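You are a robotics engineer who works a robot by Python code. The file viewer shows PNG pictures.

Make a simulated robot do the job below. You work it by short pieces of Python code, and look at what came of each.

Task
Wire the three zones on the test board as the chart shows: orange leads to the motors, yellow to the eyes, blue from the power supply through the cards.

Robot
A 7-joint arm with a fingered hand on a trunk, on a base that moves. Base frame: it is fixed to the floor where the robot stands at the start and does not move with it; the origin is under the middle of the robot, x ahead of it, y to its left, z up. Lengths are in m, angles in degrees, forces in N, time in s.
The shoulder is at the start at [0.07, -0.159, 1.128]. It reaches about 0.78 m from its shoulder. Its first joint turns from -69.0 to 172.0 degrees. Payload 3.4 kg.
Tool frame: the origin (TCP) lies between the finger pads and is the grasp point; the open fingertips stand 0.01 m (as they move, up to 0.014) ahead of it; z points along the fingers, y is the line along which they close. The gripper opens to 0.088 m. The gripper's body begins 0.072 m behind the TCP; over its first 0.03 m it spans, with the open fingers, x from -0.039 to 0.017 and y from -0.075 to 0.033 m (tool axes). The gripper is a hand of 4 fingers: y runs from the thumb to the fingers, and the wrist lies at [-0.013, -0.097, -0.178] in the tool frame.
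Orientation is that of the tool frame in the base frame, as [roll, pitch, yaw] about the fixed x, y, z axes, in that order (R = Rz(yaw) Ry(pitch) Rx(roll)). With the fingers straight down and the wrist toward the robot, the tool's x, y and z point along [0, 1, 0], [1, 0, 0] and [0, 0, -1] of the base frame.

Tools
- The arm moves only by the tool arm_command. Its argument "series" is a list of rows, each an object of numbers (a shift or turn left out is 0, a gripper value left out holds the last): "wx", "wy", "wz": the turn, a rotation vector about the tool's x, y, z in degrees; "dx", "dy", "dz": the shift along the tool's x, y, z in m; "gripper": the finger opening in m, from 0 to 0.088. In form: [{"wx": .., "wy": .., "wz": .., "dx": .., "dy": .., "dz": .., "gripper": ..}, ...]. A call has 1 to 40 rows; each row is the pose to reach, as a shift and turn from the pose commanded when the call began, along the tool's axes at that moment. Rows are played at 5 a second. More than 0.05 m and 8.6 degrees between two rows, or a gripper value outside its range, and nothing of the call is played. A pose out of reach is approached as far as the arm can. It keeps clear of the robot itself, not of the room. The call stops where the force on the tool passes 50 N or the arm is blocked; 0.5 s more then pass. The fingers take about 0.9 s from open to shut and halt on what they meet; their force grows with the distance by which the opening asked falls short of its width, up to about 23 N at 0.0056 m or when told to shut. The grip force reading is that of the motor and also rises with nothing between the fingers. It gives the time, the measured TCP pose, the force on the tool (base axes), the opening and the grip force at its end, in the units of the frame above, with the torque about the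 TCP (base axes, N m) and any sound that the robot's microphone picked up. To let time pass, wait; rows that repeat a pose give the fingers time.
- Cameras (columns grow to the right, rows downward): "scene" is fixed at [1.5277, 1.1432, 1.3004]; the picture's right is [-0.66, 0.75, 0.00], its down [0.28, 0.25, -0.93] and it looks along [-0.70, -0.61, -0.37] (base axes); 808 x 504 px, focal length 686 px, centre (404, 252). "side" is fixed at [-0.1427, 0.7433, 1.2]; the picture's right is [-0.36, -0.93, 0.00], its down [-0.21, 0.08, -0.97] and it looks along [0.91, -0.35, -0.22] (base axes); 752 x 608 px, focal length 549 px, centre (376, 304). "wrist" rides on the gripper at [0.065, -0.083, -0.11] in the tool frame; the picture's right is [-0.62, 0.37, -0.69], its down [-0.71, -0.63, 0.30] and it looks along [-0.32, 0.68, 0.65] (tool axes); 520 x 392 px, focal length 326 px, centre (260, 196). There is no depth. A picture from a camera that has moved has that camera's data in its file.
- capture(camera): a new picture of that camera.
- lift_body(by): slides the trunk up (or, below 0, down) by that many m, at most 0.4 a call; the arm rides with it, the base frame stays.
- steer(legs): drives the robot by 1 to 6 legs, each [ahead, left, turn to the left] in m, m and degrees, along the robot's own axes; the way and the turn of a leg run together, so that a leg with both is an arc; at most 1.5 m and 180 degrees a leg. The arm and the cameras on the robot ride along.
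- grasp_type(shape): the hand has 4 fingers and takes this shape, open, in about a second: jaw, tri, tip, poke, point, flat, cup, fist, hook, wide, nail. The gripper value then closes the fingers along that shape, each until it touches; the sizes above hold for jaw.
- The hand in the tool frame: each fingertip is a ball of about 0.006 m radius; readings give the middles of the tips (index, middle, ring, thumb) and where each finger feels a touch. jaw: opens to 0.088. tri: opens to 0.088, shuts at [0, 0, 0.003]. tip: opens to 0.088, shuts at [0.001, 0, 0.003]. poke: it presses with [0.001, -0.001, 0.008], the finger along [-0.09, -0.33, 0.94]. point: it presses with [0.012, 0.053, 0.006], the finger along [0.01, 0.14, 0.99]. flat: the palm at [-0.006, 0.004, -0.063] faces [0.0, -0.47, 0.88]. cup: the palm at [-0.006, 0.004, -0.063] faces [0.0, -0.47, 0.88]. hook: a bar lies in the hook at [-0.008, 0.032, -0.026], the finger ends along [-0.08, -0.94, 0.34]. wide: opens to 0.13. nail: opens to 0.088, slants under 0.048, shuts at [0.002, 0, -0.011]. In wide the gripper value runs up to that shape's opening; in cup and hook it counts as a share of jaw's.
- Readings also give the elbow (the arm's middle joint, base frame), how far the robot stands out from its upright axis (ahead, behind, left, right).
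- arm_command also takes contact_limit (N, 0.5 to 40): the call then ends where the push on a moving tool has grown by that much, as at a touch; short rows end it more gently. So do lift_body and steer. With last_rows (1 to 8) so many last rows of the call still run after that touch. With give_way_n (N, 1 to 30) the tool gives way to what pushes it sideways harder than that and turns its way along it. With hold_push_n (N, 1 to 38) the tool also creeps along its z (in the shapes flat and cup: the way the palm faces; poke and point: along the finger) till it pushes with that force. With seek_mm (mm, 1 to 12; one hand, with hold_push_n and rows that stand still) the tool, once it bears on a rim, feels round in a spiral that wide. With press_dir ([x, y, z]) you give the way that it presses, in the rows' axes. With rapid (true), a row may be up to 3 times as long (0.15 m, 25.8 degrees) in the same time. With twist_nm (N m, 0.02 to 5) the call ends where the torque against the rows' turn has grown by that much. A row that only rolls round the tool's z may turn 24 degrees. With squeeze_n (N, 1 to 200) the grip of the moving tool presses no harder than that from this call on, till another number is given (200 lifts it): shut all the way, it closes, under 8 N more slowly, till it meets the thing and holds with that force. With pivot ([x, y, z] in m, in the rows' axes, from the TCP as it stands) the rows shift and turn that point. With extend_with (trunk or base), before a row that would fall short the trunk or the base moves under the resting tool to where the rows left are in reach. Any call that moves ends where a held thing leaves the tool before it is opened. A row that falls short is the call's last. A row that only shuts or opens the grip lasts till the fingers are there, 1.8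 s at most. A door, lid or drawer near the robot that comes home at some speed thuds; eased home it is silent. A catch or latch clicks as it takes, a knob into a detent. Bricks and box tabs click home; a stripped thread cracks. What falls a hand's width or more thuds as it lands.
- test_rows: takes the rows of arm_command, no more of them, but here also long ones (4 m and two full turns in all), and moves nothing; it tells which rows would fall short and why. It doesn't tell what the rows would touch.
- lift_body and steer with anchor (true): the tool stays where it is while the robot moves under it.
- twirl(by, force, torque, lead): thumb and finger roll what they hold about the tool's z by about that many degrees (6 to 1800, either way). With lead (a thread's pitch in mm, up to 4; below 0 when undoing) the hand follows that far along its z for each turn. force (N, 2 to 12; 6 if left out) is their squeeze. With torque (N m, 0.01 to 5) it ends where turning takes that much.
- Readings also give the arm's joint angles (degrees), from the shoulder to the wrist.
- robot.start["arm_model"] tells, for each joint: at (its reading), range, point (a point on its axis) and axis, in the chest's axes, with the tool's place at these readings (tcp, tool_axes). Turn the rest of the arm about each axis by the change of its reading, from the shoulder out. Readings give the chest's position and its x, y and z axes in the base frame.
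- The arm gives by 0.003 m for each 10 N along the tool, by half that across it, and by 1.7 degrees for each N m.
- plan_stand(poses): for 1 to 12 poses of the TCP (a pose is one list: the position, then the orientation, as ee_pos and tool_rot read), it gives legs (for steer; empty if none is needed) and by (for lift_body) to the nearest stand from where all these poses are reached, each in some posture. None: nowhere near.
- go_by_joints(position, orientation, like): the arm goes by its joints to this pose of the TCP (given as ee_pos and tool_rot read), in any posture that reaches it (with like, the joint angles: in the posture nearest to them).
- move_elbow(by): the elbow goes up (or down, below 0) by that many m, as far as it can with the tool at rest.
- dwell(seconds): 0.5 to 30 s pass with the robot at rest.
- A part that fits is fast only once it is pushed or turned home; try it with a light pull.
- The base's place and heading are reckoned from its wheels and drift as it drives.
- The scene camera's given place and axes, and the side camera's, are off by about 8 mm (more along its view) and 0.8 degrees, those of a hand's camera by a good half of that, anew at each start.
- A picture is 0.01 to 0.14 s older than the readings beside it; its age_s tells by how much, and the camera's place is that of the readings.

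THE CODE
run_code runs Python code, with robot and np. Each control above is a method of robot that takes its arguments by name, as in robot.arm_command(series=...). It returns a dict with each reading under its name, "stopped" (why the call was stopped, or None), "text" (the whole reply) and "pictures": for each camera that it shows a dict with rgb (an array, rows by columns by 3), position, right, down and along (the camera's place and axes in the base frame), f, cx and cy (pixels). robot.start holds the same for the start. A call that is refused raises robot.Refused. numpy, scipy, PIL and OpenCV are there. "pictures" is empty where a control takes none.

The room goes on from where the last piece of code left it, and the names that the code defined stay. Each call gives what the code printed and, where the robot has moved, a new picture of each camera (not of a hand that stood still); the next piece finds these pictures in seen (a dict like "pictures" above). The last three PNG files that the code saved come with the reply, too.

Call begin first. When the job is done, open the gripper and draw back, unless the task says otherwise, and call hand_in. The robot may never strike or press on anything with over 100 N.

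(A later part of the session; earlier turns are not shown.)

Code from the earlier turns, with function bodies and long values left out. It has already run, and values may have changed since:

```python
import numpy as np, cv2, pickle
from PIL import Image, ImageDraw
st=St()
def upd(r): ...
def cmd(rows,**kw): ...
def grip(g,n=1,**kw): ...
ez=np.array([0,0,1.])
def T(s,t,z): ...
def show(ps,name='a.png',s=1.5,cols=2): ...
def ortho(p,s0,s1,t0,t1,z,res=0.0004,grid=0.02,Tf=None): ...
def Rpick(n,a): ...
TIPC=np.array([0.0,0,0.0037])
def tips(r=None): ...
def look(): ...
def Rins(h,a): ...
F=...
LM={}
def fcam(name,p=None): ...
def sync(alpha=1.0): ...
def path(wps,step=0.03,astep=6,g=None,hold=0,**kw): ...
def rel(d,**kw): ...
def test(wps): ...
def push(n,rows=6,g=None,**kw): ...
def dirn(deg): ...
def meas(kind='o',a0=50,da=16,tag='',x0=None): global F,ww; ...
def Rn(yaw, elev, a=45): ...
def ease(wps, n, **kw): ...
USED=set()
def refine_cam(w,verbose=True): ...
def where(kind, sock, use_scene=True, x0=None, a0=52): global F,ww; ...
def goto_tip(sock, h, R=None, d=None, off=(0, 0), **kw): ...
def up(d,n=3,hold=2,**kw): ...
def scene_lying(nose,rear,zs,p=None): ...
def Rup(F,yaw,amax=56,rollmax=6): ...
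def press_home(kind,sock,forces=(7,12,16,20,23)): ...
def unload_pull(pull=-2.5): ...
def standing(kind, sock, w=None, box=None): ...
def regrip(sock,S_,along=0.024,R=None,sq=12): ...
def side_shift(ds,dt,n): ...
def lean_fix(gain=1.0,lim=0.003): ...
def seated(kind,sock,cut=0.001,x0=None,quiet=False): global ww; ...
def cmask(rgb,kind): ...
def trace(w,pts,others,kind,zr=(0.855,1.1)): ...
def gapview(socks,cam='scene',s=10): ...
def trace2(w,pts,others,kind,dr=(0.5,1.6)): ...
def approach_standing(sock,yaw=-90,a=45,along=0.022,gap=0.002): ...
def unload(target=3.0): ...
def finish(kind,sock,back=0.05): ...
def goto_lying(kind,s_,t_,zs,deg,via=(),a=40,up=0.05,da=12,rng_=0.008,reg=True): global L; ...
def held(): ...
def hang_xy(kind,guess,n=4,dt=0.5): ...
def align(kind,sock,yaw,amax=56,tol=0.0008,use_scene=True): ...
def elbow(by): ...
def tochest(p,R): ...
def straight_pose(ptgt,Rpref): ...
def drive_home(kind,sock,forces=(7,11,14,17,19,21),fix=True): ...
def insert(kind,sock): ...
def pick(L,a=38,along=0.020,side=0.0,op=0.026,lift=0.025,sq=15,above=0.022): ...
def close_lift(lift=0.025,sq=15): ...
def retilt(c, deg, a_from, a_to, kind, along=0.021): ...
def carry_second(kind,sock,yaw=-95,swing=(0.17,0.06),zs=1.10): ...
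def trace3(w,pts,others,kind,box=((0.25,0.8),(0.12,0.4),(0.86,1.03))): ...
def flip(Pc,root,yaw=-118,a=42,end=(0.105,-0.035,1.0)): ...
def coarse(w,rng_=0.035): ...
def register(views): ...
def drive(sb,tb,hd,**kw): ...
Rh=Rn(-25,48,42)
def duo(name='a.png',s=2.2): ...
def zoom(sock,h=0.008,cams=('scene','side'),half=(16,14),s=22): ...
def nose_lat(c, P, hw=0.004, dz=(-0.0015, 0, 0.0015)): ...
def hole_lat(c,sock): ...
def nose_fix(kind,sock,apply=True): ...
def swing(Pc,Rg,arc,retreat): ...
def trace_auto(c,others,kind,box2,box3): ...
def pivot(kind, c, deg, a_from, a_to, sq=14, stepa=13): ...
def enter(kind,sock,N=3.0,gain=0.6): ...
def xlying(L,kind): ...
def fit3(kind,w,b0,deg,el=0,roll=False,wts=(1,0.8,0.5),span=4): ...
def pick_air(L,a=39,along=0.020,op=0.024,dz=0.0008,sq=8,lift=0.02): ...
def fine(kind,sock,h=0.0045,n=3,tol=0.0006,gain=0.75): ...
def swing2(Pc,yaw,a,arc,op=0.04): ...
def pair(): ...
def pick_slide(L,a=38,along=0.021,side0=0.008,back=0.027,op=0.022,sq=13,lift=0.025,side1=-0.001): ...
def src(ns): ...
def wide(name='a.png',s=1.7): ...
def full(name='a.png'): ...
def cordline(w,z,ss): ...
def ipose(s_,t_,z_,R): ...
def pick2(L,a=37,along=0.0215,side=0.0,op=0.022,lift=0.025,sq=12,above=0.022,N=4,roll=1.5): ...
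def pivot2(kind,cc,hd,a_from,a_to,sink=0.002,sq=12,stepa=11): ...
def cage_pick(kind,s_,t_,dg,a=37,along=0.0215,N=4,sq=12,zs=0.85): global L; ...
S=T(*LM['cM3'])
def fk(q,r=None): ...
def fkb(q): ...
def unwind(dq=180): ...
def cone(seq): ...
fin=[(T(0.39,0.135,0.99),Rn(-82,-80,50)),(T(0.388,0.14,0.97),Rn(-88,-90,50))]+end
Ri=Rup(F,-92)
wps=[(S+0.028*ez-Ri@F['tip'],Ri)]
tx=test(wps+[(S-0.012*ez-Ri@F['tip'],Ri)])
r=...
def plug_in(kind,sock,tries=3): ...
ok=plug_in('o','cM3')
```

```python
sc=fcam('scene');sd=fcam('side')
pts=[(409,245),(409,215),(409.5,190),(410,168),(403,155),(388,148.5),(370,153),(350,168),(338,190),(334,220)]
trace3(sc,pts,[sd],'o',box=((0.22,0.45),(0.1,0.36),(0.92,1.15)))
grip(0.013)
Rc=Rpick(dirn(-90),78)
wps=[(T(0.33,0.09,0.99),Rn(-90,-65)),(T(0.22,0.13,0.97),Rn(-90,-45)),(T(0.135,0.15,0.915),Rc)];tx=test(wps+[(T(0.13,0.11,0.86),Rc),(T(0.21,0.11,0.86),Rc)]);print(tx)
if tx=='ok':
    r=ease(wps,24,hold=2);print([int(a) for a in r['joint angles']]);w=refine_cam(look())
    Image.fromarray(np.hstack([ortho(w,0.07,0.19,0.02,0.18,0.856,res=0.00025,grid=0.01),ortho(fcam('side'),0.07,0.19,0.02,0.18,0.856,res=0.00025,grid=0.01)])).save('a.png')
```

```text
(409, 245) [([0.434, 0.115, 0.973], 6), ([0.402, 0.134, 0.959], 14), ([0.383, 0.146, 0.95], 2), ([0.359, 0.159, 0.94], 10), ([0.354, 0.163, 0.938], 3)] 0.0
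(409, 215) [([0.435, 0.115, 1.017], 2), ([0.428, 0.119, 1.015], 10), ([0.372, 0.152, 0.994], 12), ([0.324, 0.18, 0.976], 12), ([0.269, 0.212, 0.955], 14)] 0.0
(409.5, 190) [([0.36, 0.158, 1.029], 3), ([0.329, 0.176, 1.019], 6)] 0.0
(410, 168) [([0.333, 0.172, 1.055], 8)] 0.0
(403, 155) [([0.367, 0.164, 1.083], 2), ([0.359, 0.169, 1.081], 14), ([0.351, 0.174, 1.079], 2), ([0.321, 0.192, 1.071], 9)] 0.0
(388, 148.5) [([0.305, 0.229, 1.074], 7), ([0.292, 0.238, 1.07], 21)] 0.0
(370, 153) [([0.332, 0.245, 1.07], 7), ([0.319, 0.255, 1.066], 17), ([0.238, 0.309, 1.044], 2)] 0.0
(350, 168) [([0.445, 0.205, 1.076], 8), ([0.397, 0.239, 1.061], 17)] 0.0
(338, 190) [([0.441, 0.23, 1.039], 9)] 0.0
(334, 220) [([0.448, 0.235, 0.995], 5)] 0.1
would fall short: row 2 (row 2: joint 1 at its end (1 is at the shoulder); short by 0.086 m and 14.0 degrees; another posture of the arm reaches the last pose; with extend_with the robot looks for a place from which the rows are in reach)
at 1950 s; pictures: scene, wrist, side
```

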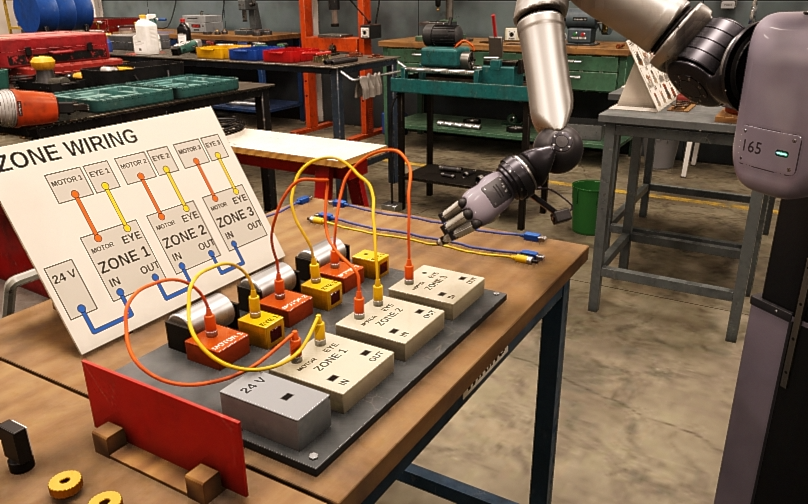

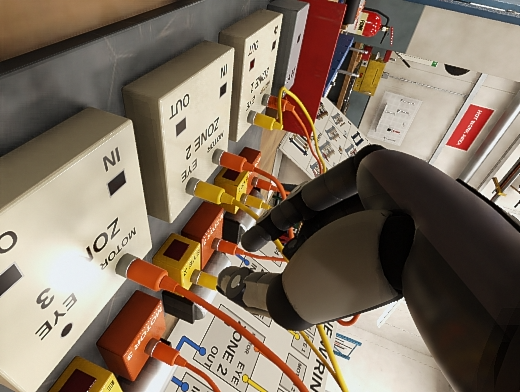

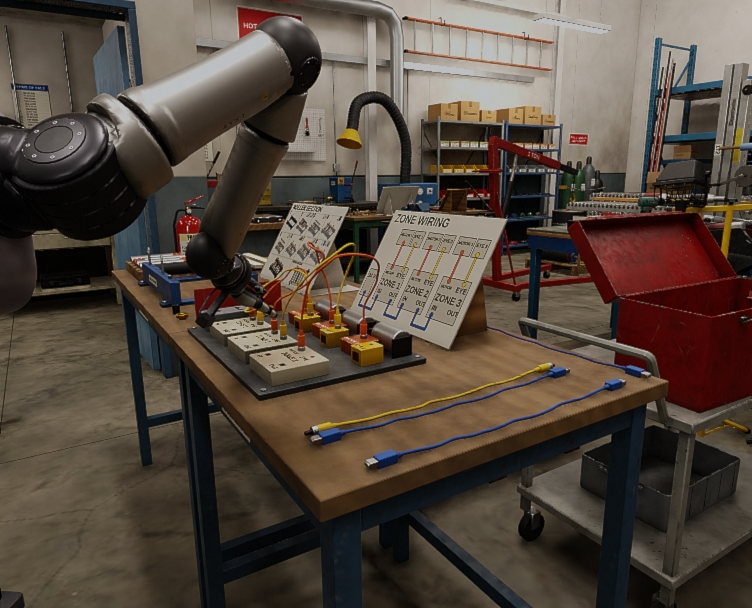

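```python
tail=[(T(0.135,0.15,0.915),Rc)];chk=[(T(0.13,0.11,0.86),Rc),(T(0.21,0.11,0.86),Rc)]
for wps in ([(T(0.37,0.07,0.98),Rn(-90,-50)),(T(0.30,0.07,0.97),Rn(-90,-25)),(T(0.22,0.12,0.95),Rn(-90,-25))],
            [(T(0.37,0.07,0.98),Rn(-90,-50)),(T(0.31,0.06,0.97),Rn(-90,-5)),(T(0.22,0.12,0.95),Rn(-90,-10))]):
    tx=test(wps+tail+chk);print(tx)
    if tx=='ok': break
if tx=='ok':
    r=ease(wps+tail,28,hold=2);print([int(a) for a in r['joint angles']]);w=refine_cam(look())
    Image.fromarray(np.hstack([ortho(w,0.07,0.19,0.02,0.18,0.856,res=0.00025,grid=0.01),ortho(fcam('side'),0.07,0.19,0.02,0.18,0.856,res=0.00025,grid=0.01)])).save('a.png')
```

```text
ok
[153, 53, -48, 95, 33, -51, -123]
 reg ['tE3', 'tO3', 'cE3', 'OUT3'] shift [ 0.2 -0.8 -0. ] rms 0.21
at 1957 s; pictures: scene, wrist, side, a.png
```

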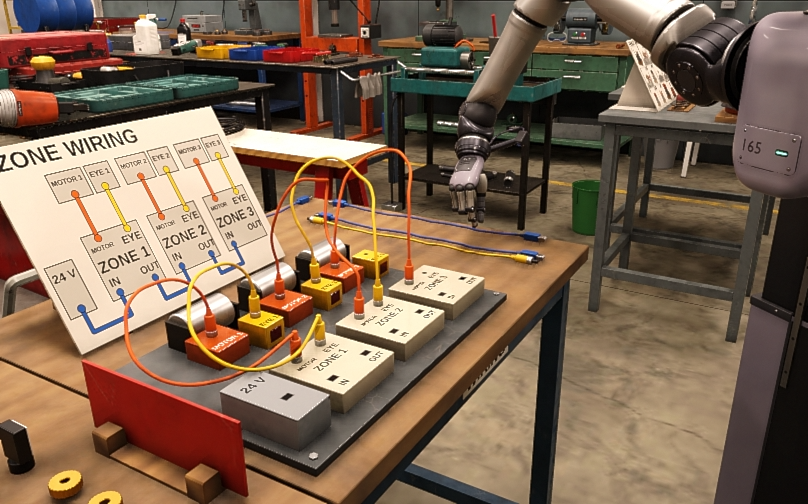

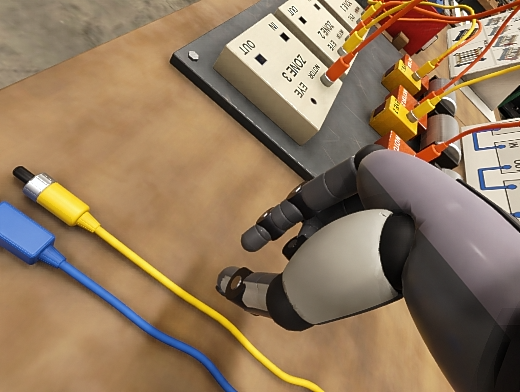

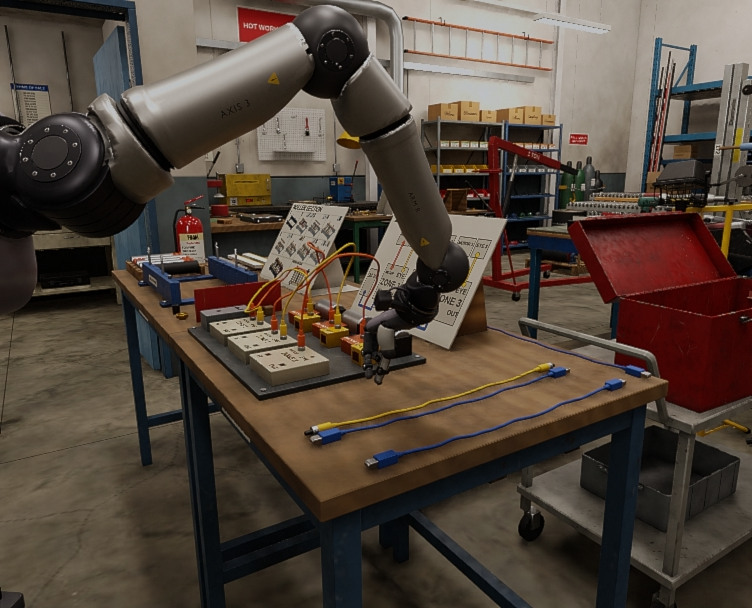

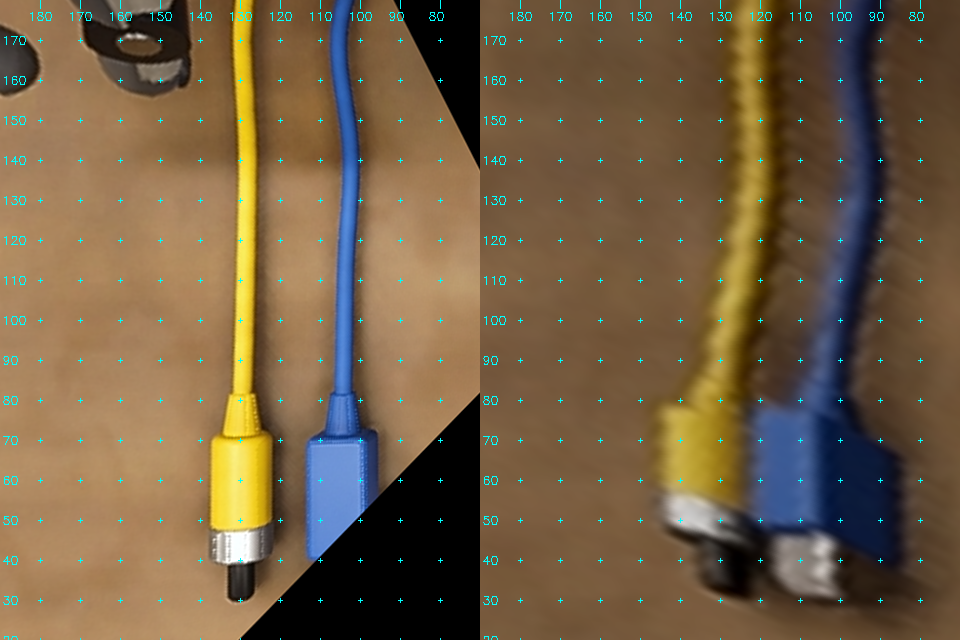

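```python
c=T(0.1298,0.094,0.857)
r=ease([(c-Rc@TIPC+0.02*ez,Rc)],10);r=path([(c-Rc@TIPC+0.003*ez,Rc)],step=0.005,contact_limit=4,hold=1)
r=push(2.5,8);print(r['stopped'],np.round(tips()[[0,3]],4))
ims=[look()['rgb']]
r=push(2.5,5,g=0.0,squeeze_n=6);r=rel([0,0,0.004],step=0.002,hold=2);print(r.get('touch'),r['gripper_width'],np.round(tips()[[0,3]],4))
ims.append(look()['rgb'])
R2=Rpick(dirn(-85),78)
r=path([(T(0.19,0.102,0.861)-R2@TIPC,R2)],step=0.005,astep=3,hold=2,contact_limit=3);print(r['stopped'])
ims.append(look()['rgb']);show(ims,s=1,cols=3)
```

```text
None [[0.1402 0.0927 0.8572]
 [0.1151 0.0931 0.8581]]
None 0.0 [[0.1303 0.0919 0.8588]
 [0.1174 0.0916 0.8598]]
None
at 1969 s; pictures: scene, wrist, side, a.png
```

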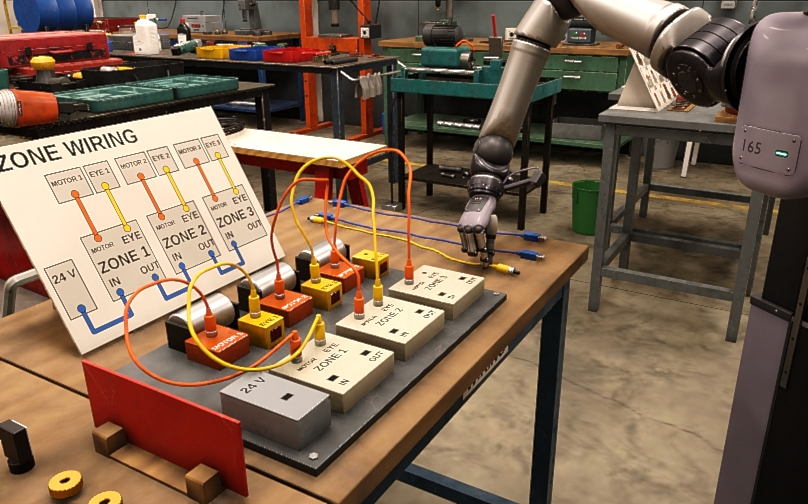

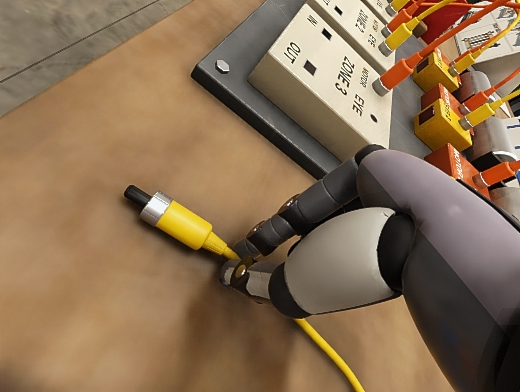

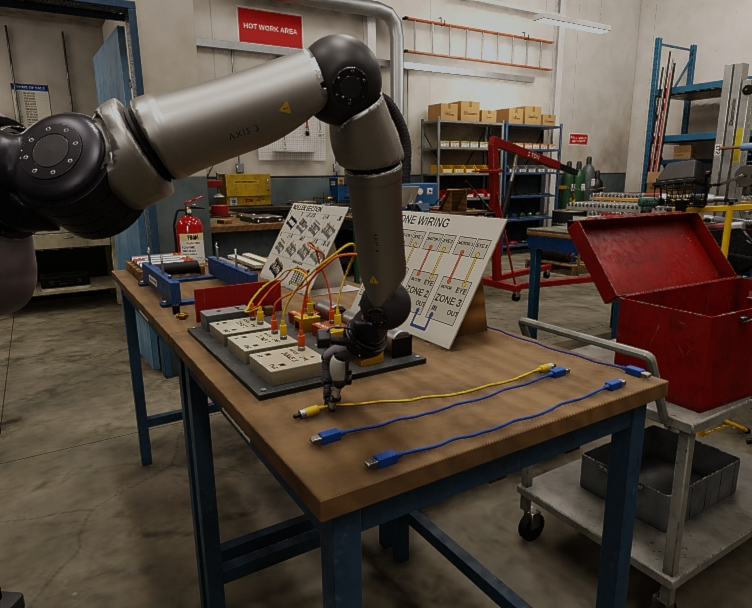

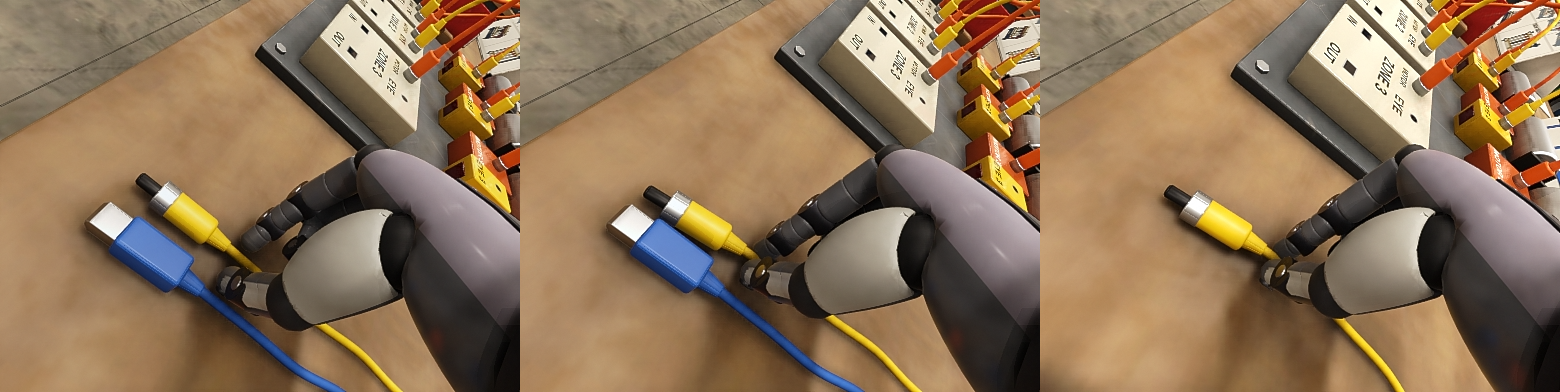

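```python
r=rel([0,0,-0.003],step=0.003);r=cmd([{'gripper':0.022}]*3);sync();r=up(0.03,4,1)
L=goto_lying('y',0.19,0.067,0.85,-88,a=38,rng_=0.014,da=18)
if L and L['score']>60:
    xlying(L,'y')
    ok=pick2(L,a=36);print(ok,[int(a) for a in st.r['joint angles']])
    im=meas('y',a0=42);show([im],'b.png',s=1)
```

```text
reg ['tM3', 'tE3', 'tZ3', 'tO3', 'bE3', 'cE3', 'OUT3'] shift [ 0.7 -0.7 -0.4] rms 0.21
lying [193.3  66.9 -86.    0.9   0.    0.1] score 84
down [[0.2104 0.0722 0.8574]
 [0.1754 0.0708 0.8592]] [0.04, -0.02, 1.95] [False, False, False, True]
shut [0.8591 0.8583] 0.0029 6.0
lifted 0.0023 5.9 [[0.0006, 0.0045, 0.0037], None, None, [-0.0007, -0.0079, 0.0029]]
True [112, 60, -12, 77, 31, -77, -94]
 [45.8  9.1  0.4 18.6 -1.7 -1.8] 97 tip [0.1863 0.0433 0.8854] n s,t,z [-0.095 -0.982  0.164]
at 1986 s; pictures: scene, wrist, side, a.png, b.png
```

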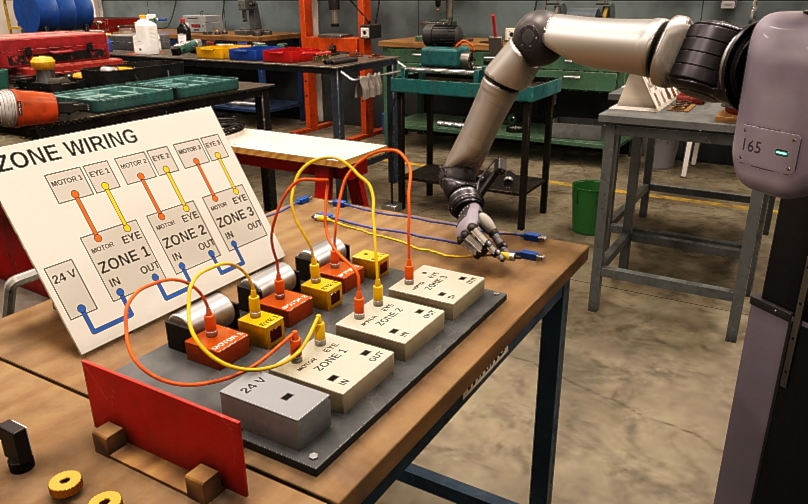

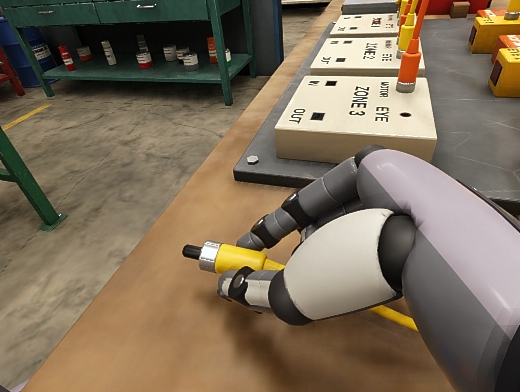

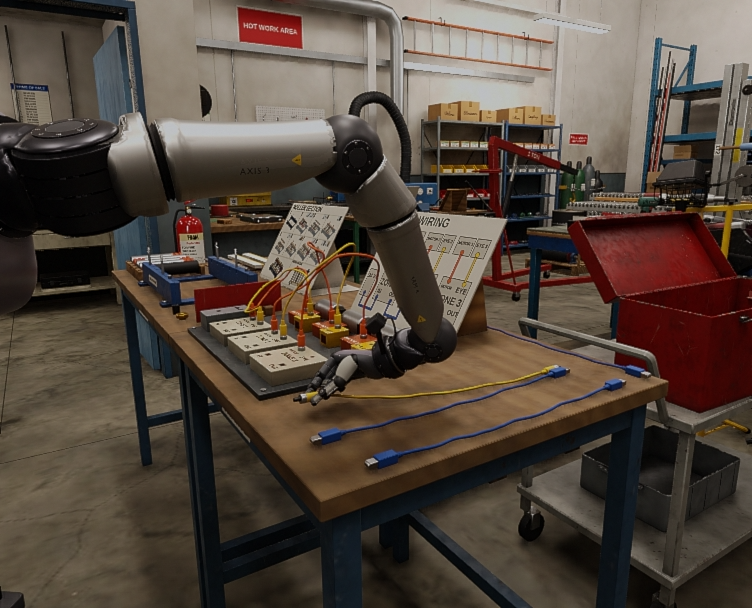

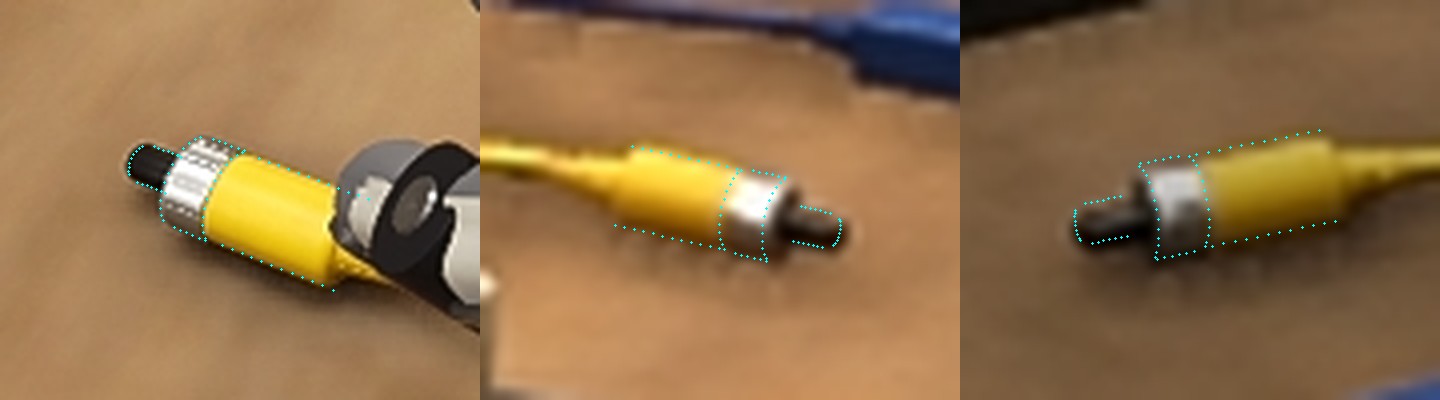

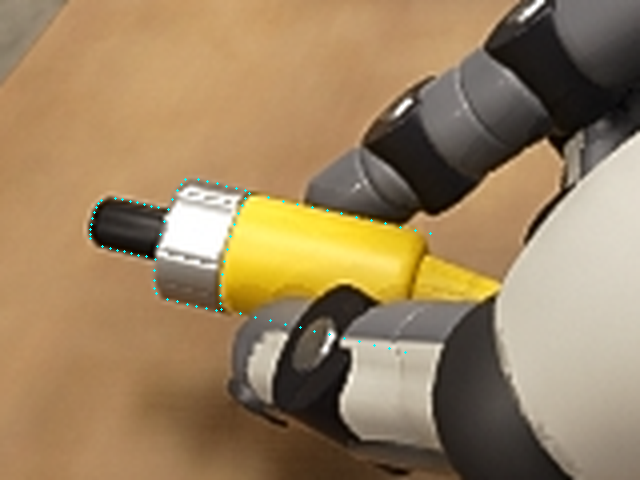

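```python
r=rel([0,0,-0.021],step=0.006,hold=1);r=push(1.5,7);r=cmd([{'gripper':0.019}]*3);sync();r=up(0.003,1,2)
ok=cage_pick('y',0.19,0.067,-92,a=35,along=0.0225,N=3.5);print(ok)
im=meas('y',a0=42);show([im],'b.png',s=1)
```

```text
reg ['tM3', 'tE3', 'tZ3', 'tI3', 'tO3', 'cE3', 'IN3', 'OUT3'] shift [ 0.2 -0.3  0.4] rms 0.21
lying [194.1  66.3 -91.5   1.2  -0.    0. ] score 73
None
down [[0.2099 0.0735 0.8573]
 [0.1767 0.0743 0.857 ]] [-0.12, 0.38, 1.84] [False, False, True, False]
shut [0.8576 0.8572] 0.0041 6.4
lifted 0.0042 5.3 [[0.0008, 0.0076, 0.0039], None, None, [0.0008, -0.0063, 0.0034]]
True
 [41.1  2.8  0.2 22.3 -1.7  0.9] 95 tip [0.1925 0.041  0.8836] n s,t,z [-0.075 -0.991  0.109]
at 2001 s; pictures: scene, wrist, side, b.png
```

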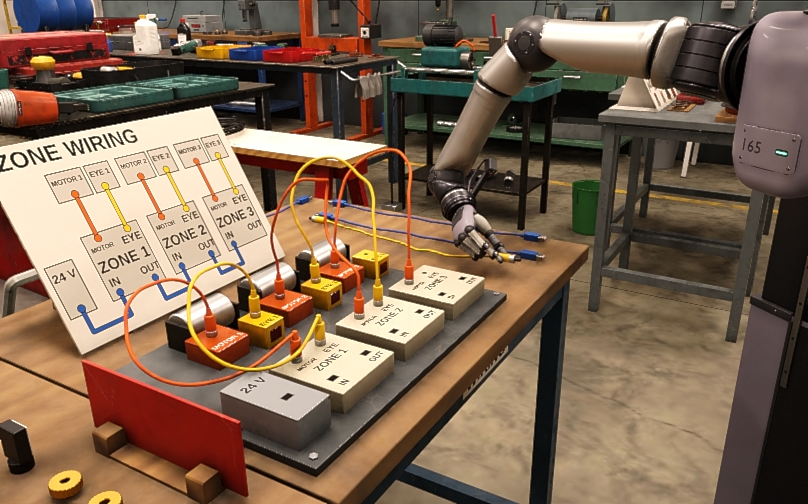

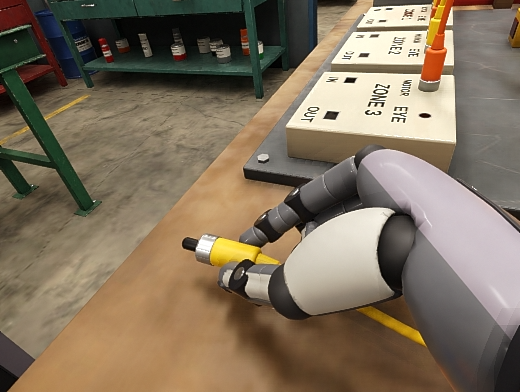

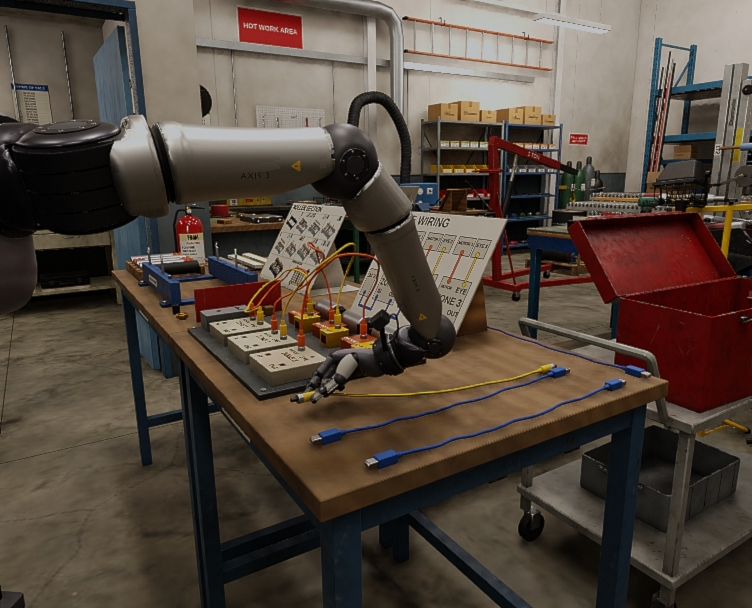

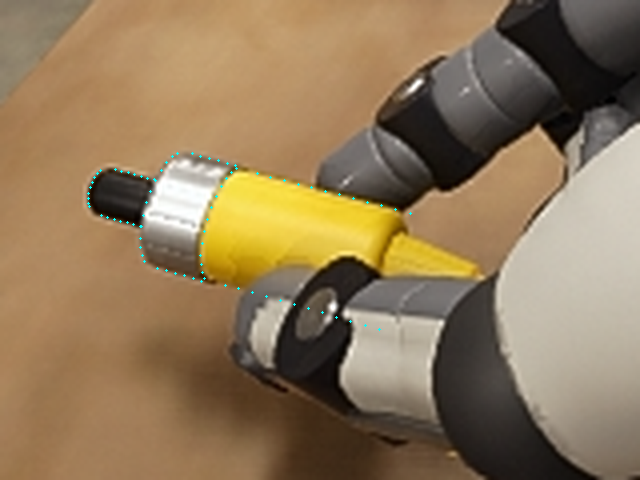

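```python
s=0.19
Rh2=Rn(-25,58,42)
wps=[(T(s,0.14,1.03),Rn(-80,12)),(T(s+.01,0.17,1.18),Rn(-50,35)),(T(s+.02,0.17,1.32),Rh2),(T(0.225,0.11,1.38),Rh2)]
lay=[(T(0.225,0.04,1.35),Rh2),(T(0.225,0.04,1.326),Rh2),(T(0.225,0.24,1.245),Rh)]
tx=test(wps+lay);print(tx)
if tx!='ok':
    Rh2=Rh;wps=[(T(s,0.14,1.03),Rn(-85,8)),(T(s+.01,0.17,1.18),Rn(-55,28)),(T(s+.02,0.17,1.32),Rh2),(T(0.225,0.11,1.38),Rh2)]
    lay=[(T(0.225,0.04,1.35),Rh2),(T(0.225,0.04,1.326),Rh2),(T(0.225,0.24,1.245),Rh)];tx=test(wps+lay);print(tx)
if tx=='ok':
    r=ease(wps[:2],22);print(r['stopped'],r['gripper_width'],r['gripper_force']);meas('y',x0=F['x'],a0=F['x'][0])
    r=ease(wps[2:],30,hold=0);print(r['stopped'],held(),[int(a) for a in r['joint angles']])
    r=upd(robot.dwell(seconds=3));print(r['gripper_width'],r['gripper_force'],r.get('touch'));im=meas('y',x0=F['x'],a0=F['x'][0])
full()
```

```text
ok
None 0.0037 5.1
 [44.8  4.1  0.  22.1 -1.6  0.9] 82 tip [0.2186 0.1453 1.1976] n s,t,z [ 0.471 -0.673  0.571]
None True [169, 4, -71, 122, 104, -106, -26]
0.003 5.0 [[0.001, 0.0079, 0.0049], None, None, [0.0001, -0.0057, 0.0026]]
 [44.3  1.7 -0.4 22.9 -2.2  1.2] 87 tip [0.2433 0.1032 1.409 ] n s,t,z [ 0.434 -0.234  0.87 ]
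at 2018 s; pictures: scene, wrist, side, a.png
```

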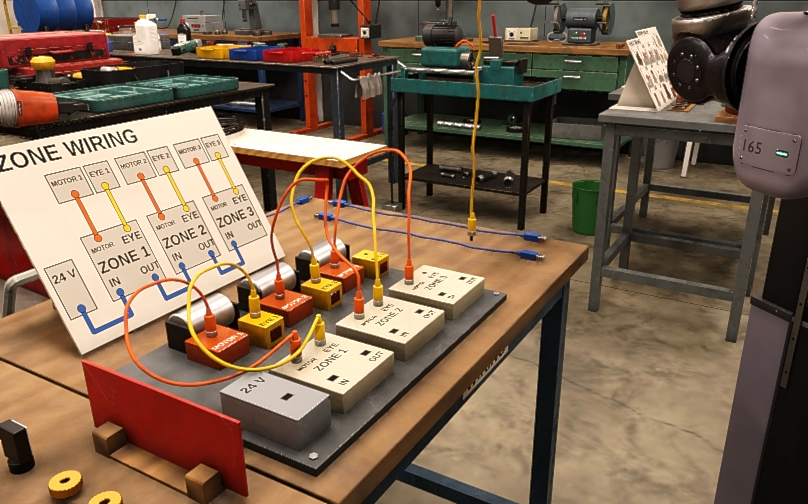

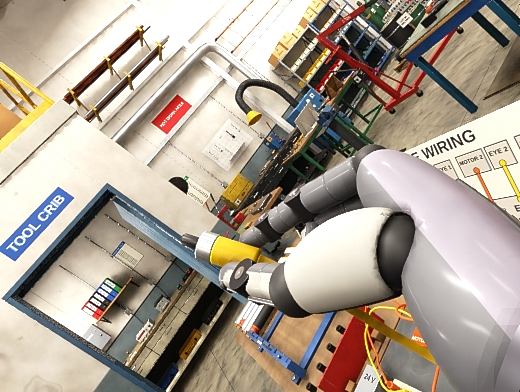

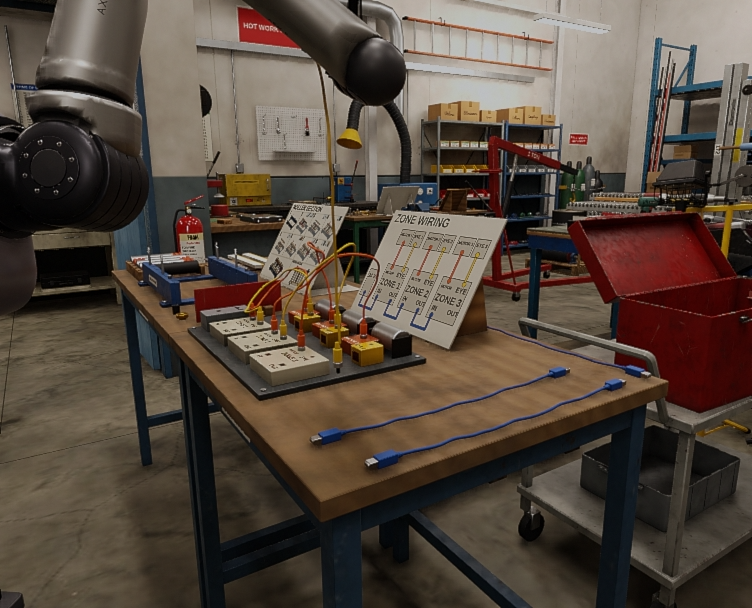

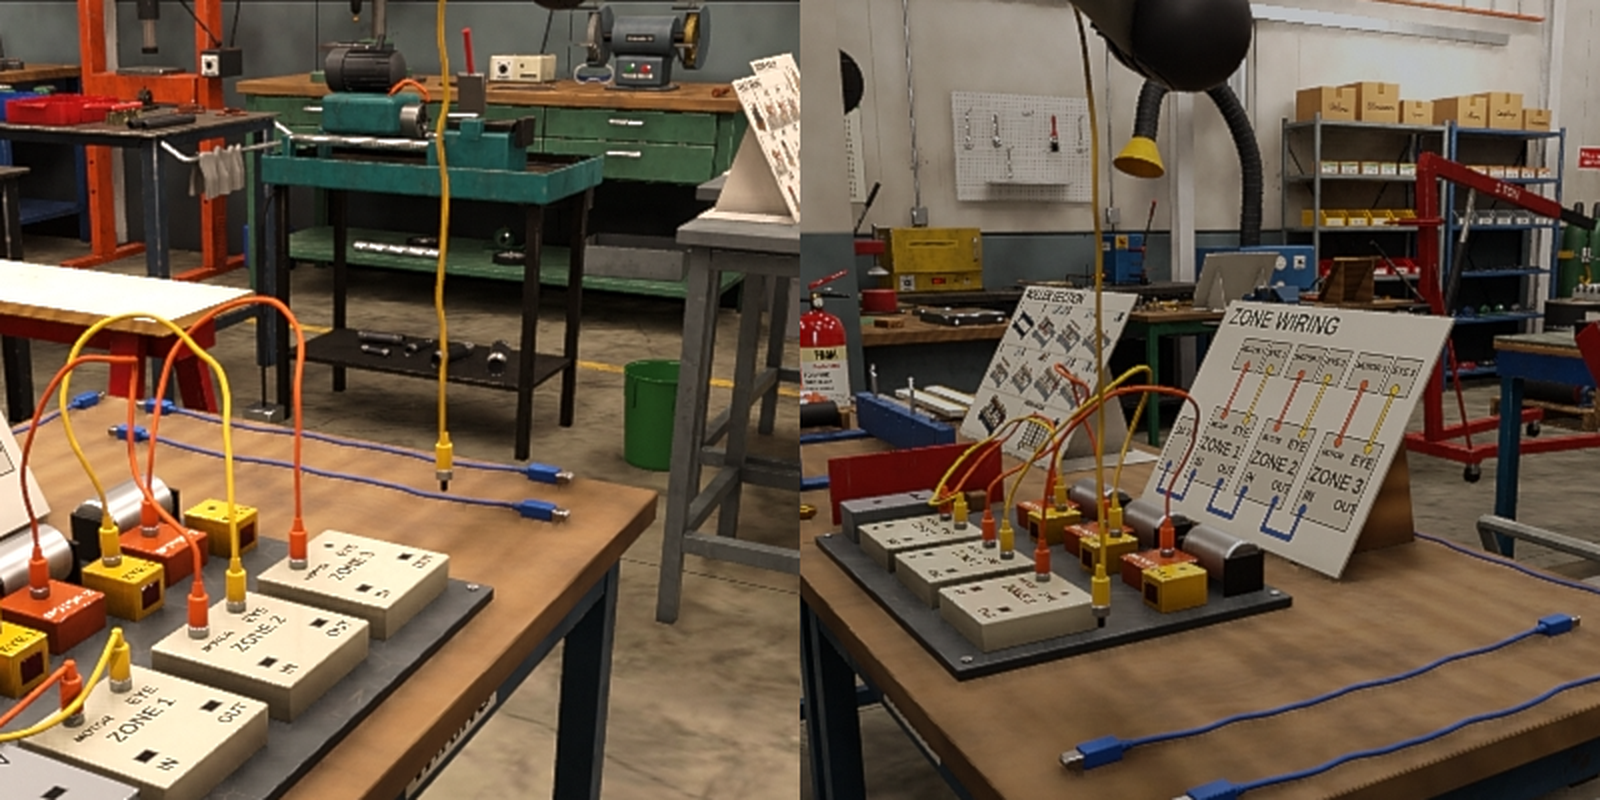

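```python
r=ease([(T(0.235,0.025,1.35),Rh2)],16,hold=4)
r=ease([(T(0.235,0.025,1.329),Rh2)],7,hold=1)
r=ease([(T(0.235,0.21,1.245),Rh)],24,hold=2);print(r['stopped'],r.get('touch'),r['gripper_width'],r['gripper_force'],[int(a) for a in r['joint angles']])
im=meas('y',x0=F['x'],a0=F['x'][0])
st1=[(T(0.245,0.27,1.17),Rn(-42,22,45)),(T(0.25,0.30,1.10),Rn(-58,-5,45))]
tx=test(st1);print(tx)
if tx=='ok' and held():
    r=ease(st1,24,hold=1);print(r['stopped'],r['gripper_width'],[int(a) for a in r['joint angles']]);im=meas('y',x0=F['x'],a0=F['x'][0])
full()
```

```text
None [[-0.0002, 0.0076, 0.0044], None, None, [-0.0001, -0.0056, 0.0029]] 0.003 4.9 [151, 27, -62, 101, 103, -102, -43]
 [44.8  1.  -0.2 22.9 -2.2  1.1] 92 tip [0.2583 0.2005 1.2696] n s,t,z [ 0.566 -0.283  0.774]
ok
None 0.003 [115, 41, -49, 38, 79, -95, -58]
 [53.7  3.8 -0.3 22.4 -2.2  1.2] 92 tip [0.2689 0.2703 1.0965] n s,t,z [ 0.469 -0.881  0.068]
at 2038 s; pictures: scene, wrist, side, a.png
```

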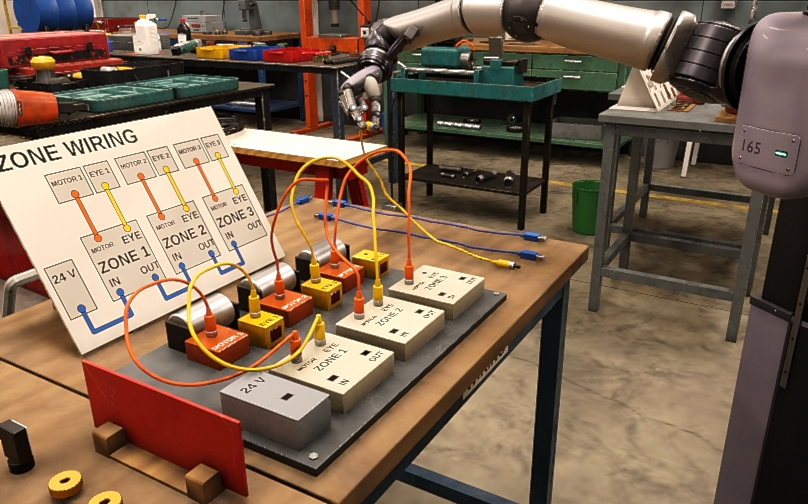

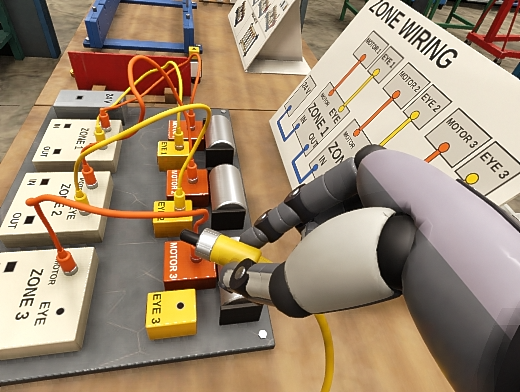

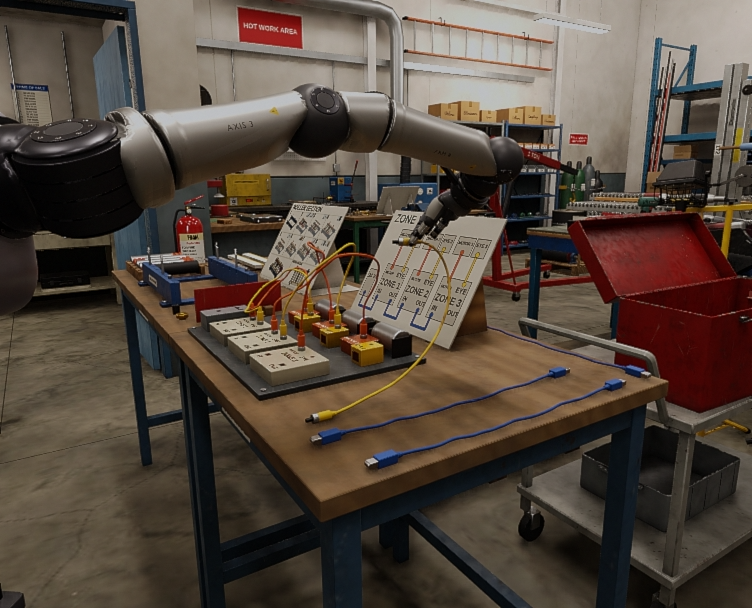

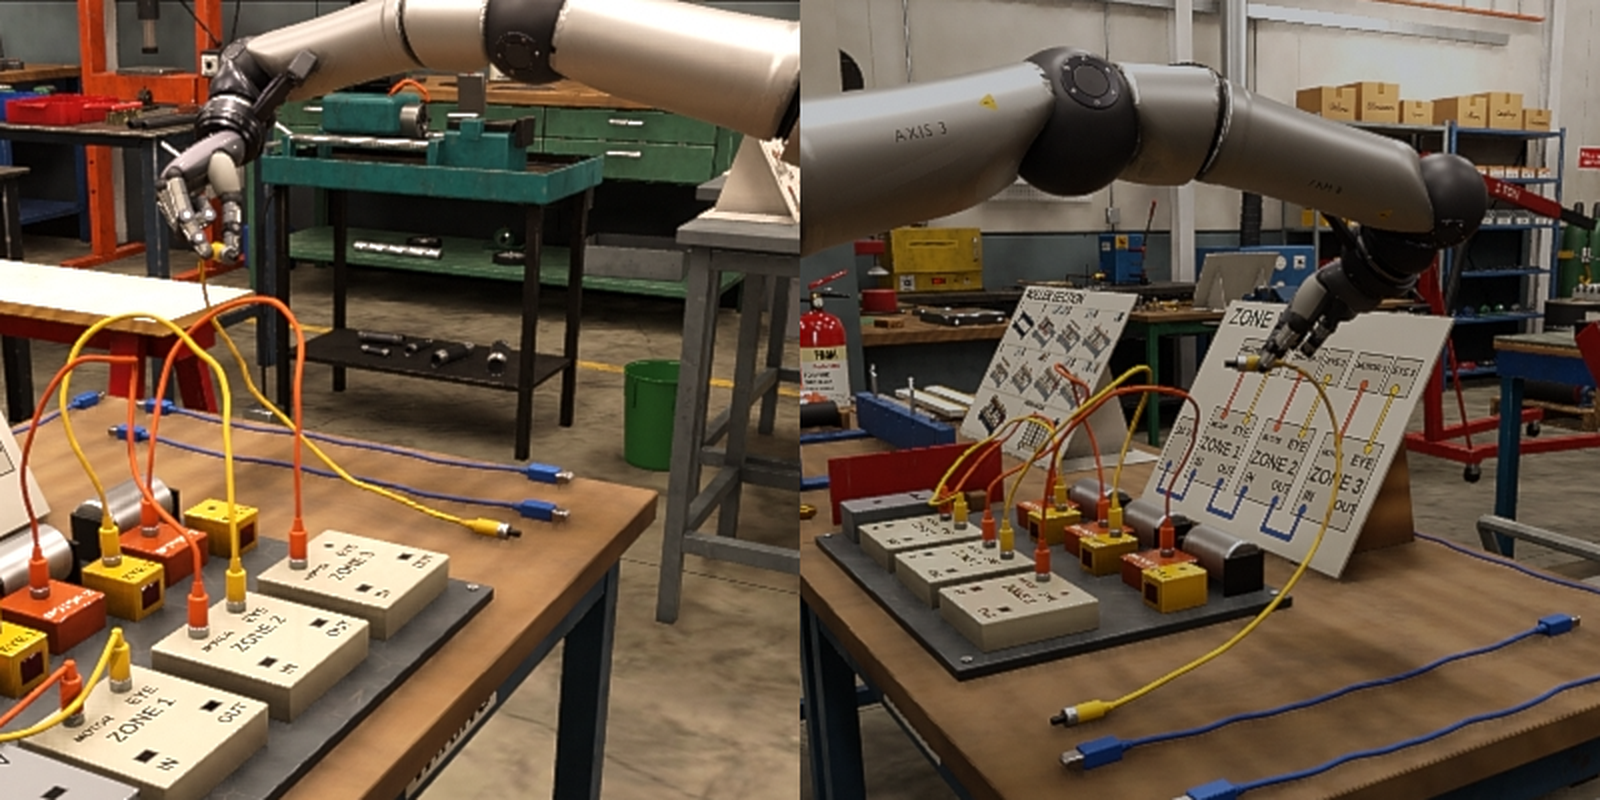

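```python
cc=T(0.3138,0.2722,0.896+0.0072);hd=-42;n=dirn(hd)
R1=Rpick(n,56);R2=Rpick(n,36)
wps=[(T(0.26,0.29,0.99),Rn(-50,-2,55)),(T(0.295,0.28,0.94),R1),(cc-R1@TIPC+0.015*ez,R1)]
tx=test(wps+[(cc-R1@TIPC,R1),(cc-R2@TIPC,R2),(cc-R2@TIPC+0.02*ez,R2)]);print(tx)
if tx=='ok':
    r=ease(wps,24,hold=1);print(r['stopped'],r.get('touch'),r['gripper_width'])
    if held():
        im=meas('y',x0=F['x'],a0=F['x'][0])
        w=refine_cam(look());print(np.round(tips()[[0,3]],4))
        ok=pivot2('y',cc,hd,min(F['x'][0],60),36,sink=0.0015);print(ok)
        if ok:
            r=cmd([{'gripper':0.0}]*4,squeeze_n=1.0)
            for k in range(2):
                r=rel([0,0,-0.0013],step=0.002,hold=3,contact_limit=5);print(r['stopped'],r.get('mean force'),r['gripper_width'],r.get('touch'),np.round(tips()[[0,3],2],4))
                im=meas('y',a0=F['x'][0],x0=F['x'])
                if F['x'][4]>-0.7: break
        show([im],'b.png',s=1)
```

```text
ok
None [[0.0001, 0.0077, 0.0028], None, None, [-0.0005, -0.006, 0.0031]] 0.003
 [58.1  6.8 -0.1 22.2 -2.   1. ] 98 tip [0.3367 0.2498 0.9184] n s,t,z [ 0.656 -0.754  0.035]
 reg ['bM3', 'bE3', 'bM2', 'bE2'] shift [ 0.4 -2.1 -0.4] rms 0.15
[[0.3235 0.2816 0.9195]
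 [0.3069 0.2666 0.9195]]
laid [[0.3208 0.2816 0.9035]
 [0.3061 0.2663 0.9039]] [-0.05, -0.12, 0.46]
51 None [0.42, -0.01, 0.34] 0.0051 [[0.0002, 0.0081, 0.0039], None, None, [0.0007, -0.0064, 0.003]] [0.9039 0.9045]
 [54.6  3.8 -0.1 22.2 -2.1  1.3] 99 tip [0.3369 0.2516 0.9048] n s,t,z [ 0.698 -0.714  0.063]
43 None [0.02, -0.65, 2.04] 0.0052 [[-0.0001, 0.0086, 0.0036], None, None, [-0.0002, -0.0059, 0.0031]] [0.9031 0.9037]
 [46.8  3.1  0.2 22.3 -1.8  1.5] 96 tip [0.3387 0.2518 0.9045] n s,t,z [ 0.708 -0.704  0.057]
36 None [0.75, -0.12, 4.19] 0.0058 [[-0.0006, 0.0081, 0.0043], None, None, [0.0003, -0.0062, 0.0028]] [0.9028 0.9033]
 [39.8  4.7 -0.4 22.5 -1.4  1.5] 91 tip [0.3372 0.2506 0.9046] n s,t,z [ 0.684 -0.726  0.063]
True
None [0.69, -0.45, 4.1] 0.0042 [[0.0013, 0.0075, 0.004], None, None, [0.0014, -0.0059, 0.0029]] [0.9012 0.902 ]
 [38.5  3.9 -0.2 23.3 -0.2  1.4] 92 tip [0.3362 0.2517 0.9035] n s,t,z [ 0.697 -0.716  0.042]
at 2053 s; pictures: scene, wrist, side, b.png
```

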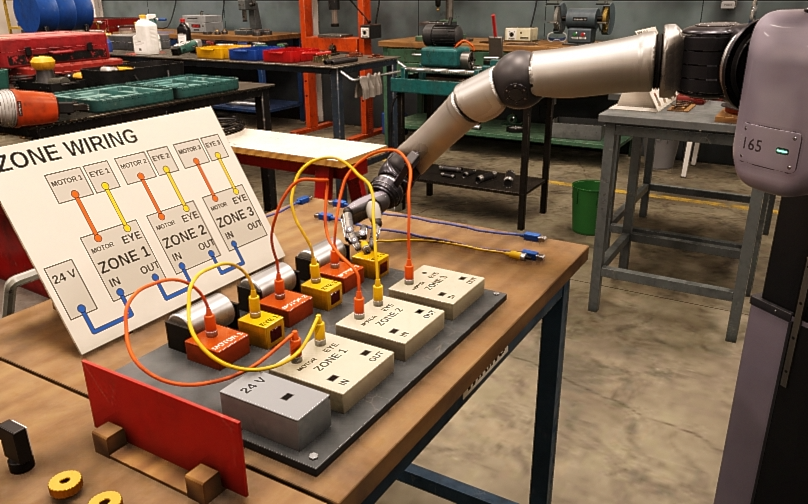

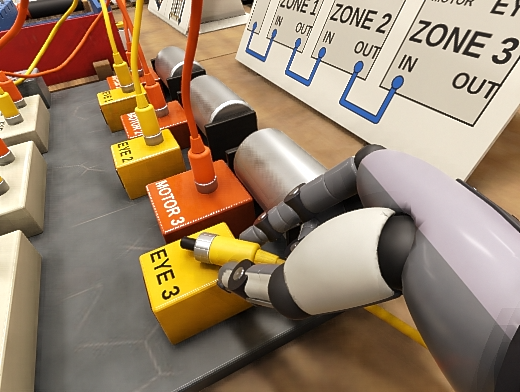

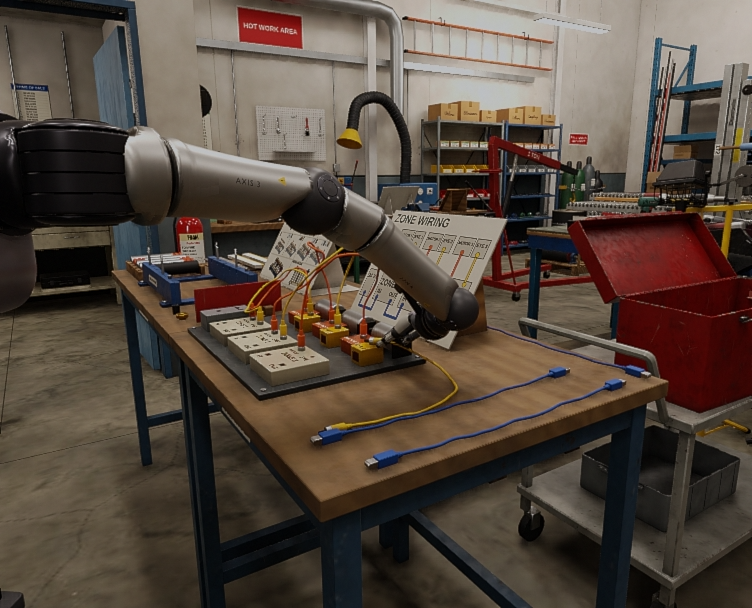

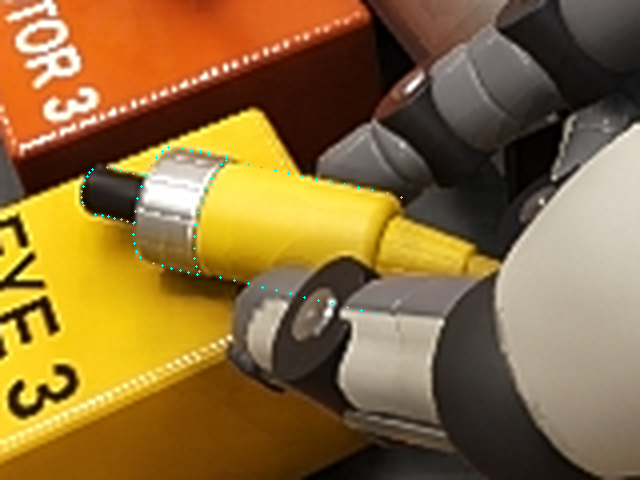

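```python
r=cmd([{'gripper':0.0}]*3,squeeze_n=7);r=rel([0,0,0.018],step=0.005);r=cmd([{'gripper':0.0}]*3,squeeze_n=13);print(r['gripper_width'],r['gripper_force'],r.get('touch'),[int(a) for a in r['joint angles']])
meas('y',a0=F['x'][0],x0=F['x'])
S=T(*LM['E3'])
for y1,y2,y3 in((-58,-75,-90),(-70,-95,-100),(-75,-105,-110),(-50,-60,-70)):
    Ri=Rins(dirn(y3),44)
    wps=[(T(0.31,0.275,0.945),Rn(y1,-28,40)),(T(0.315,0.27,0.955),Rn(y2,-58,42)),(S+0.025*ez-Ri@F['tip'],Ri),(S-0.012*ez-Ri@F['tip'],Ri),(S+0.085*ez+0.06*dirn(y3),Ri)]
    print(y1,y2,y3,test(wps)[:160].strip())
```

```text
0.0037 5.8 [[-0.0002, 0.0079, 0.0042], None, None, [0.0002, -0.0058, 0.0025]] [92, 40, -25, 49, 95, -78, -65]
 [40.7  5.2 -0.2 22.6 -1.3  1.3] 95 tip [0.3375 0.2502 0.9196] n s,t,z [ 0.679 -0.73   0.08 ]
-58 -75 -90 ok
-70 -95 -100 ok
-75 -105 -110 ok
-50 -60 -70 ok
at 2057 s; pictures: scene, wrist, side
```

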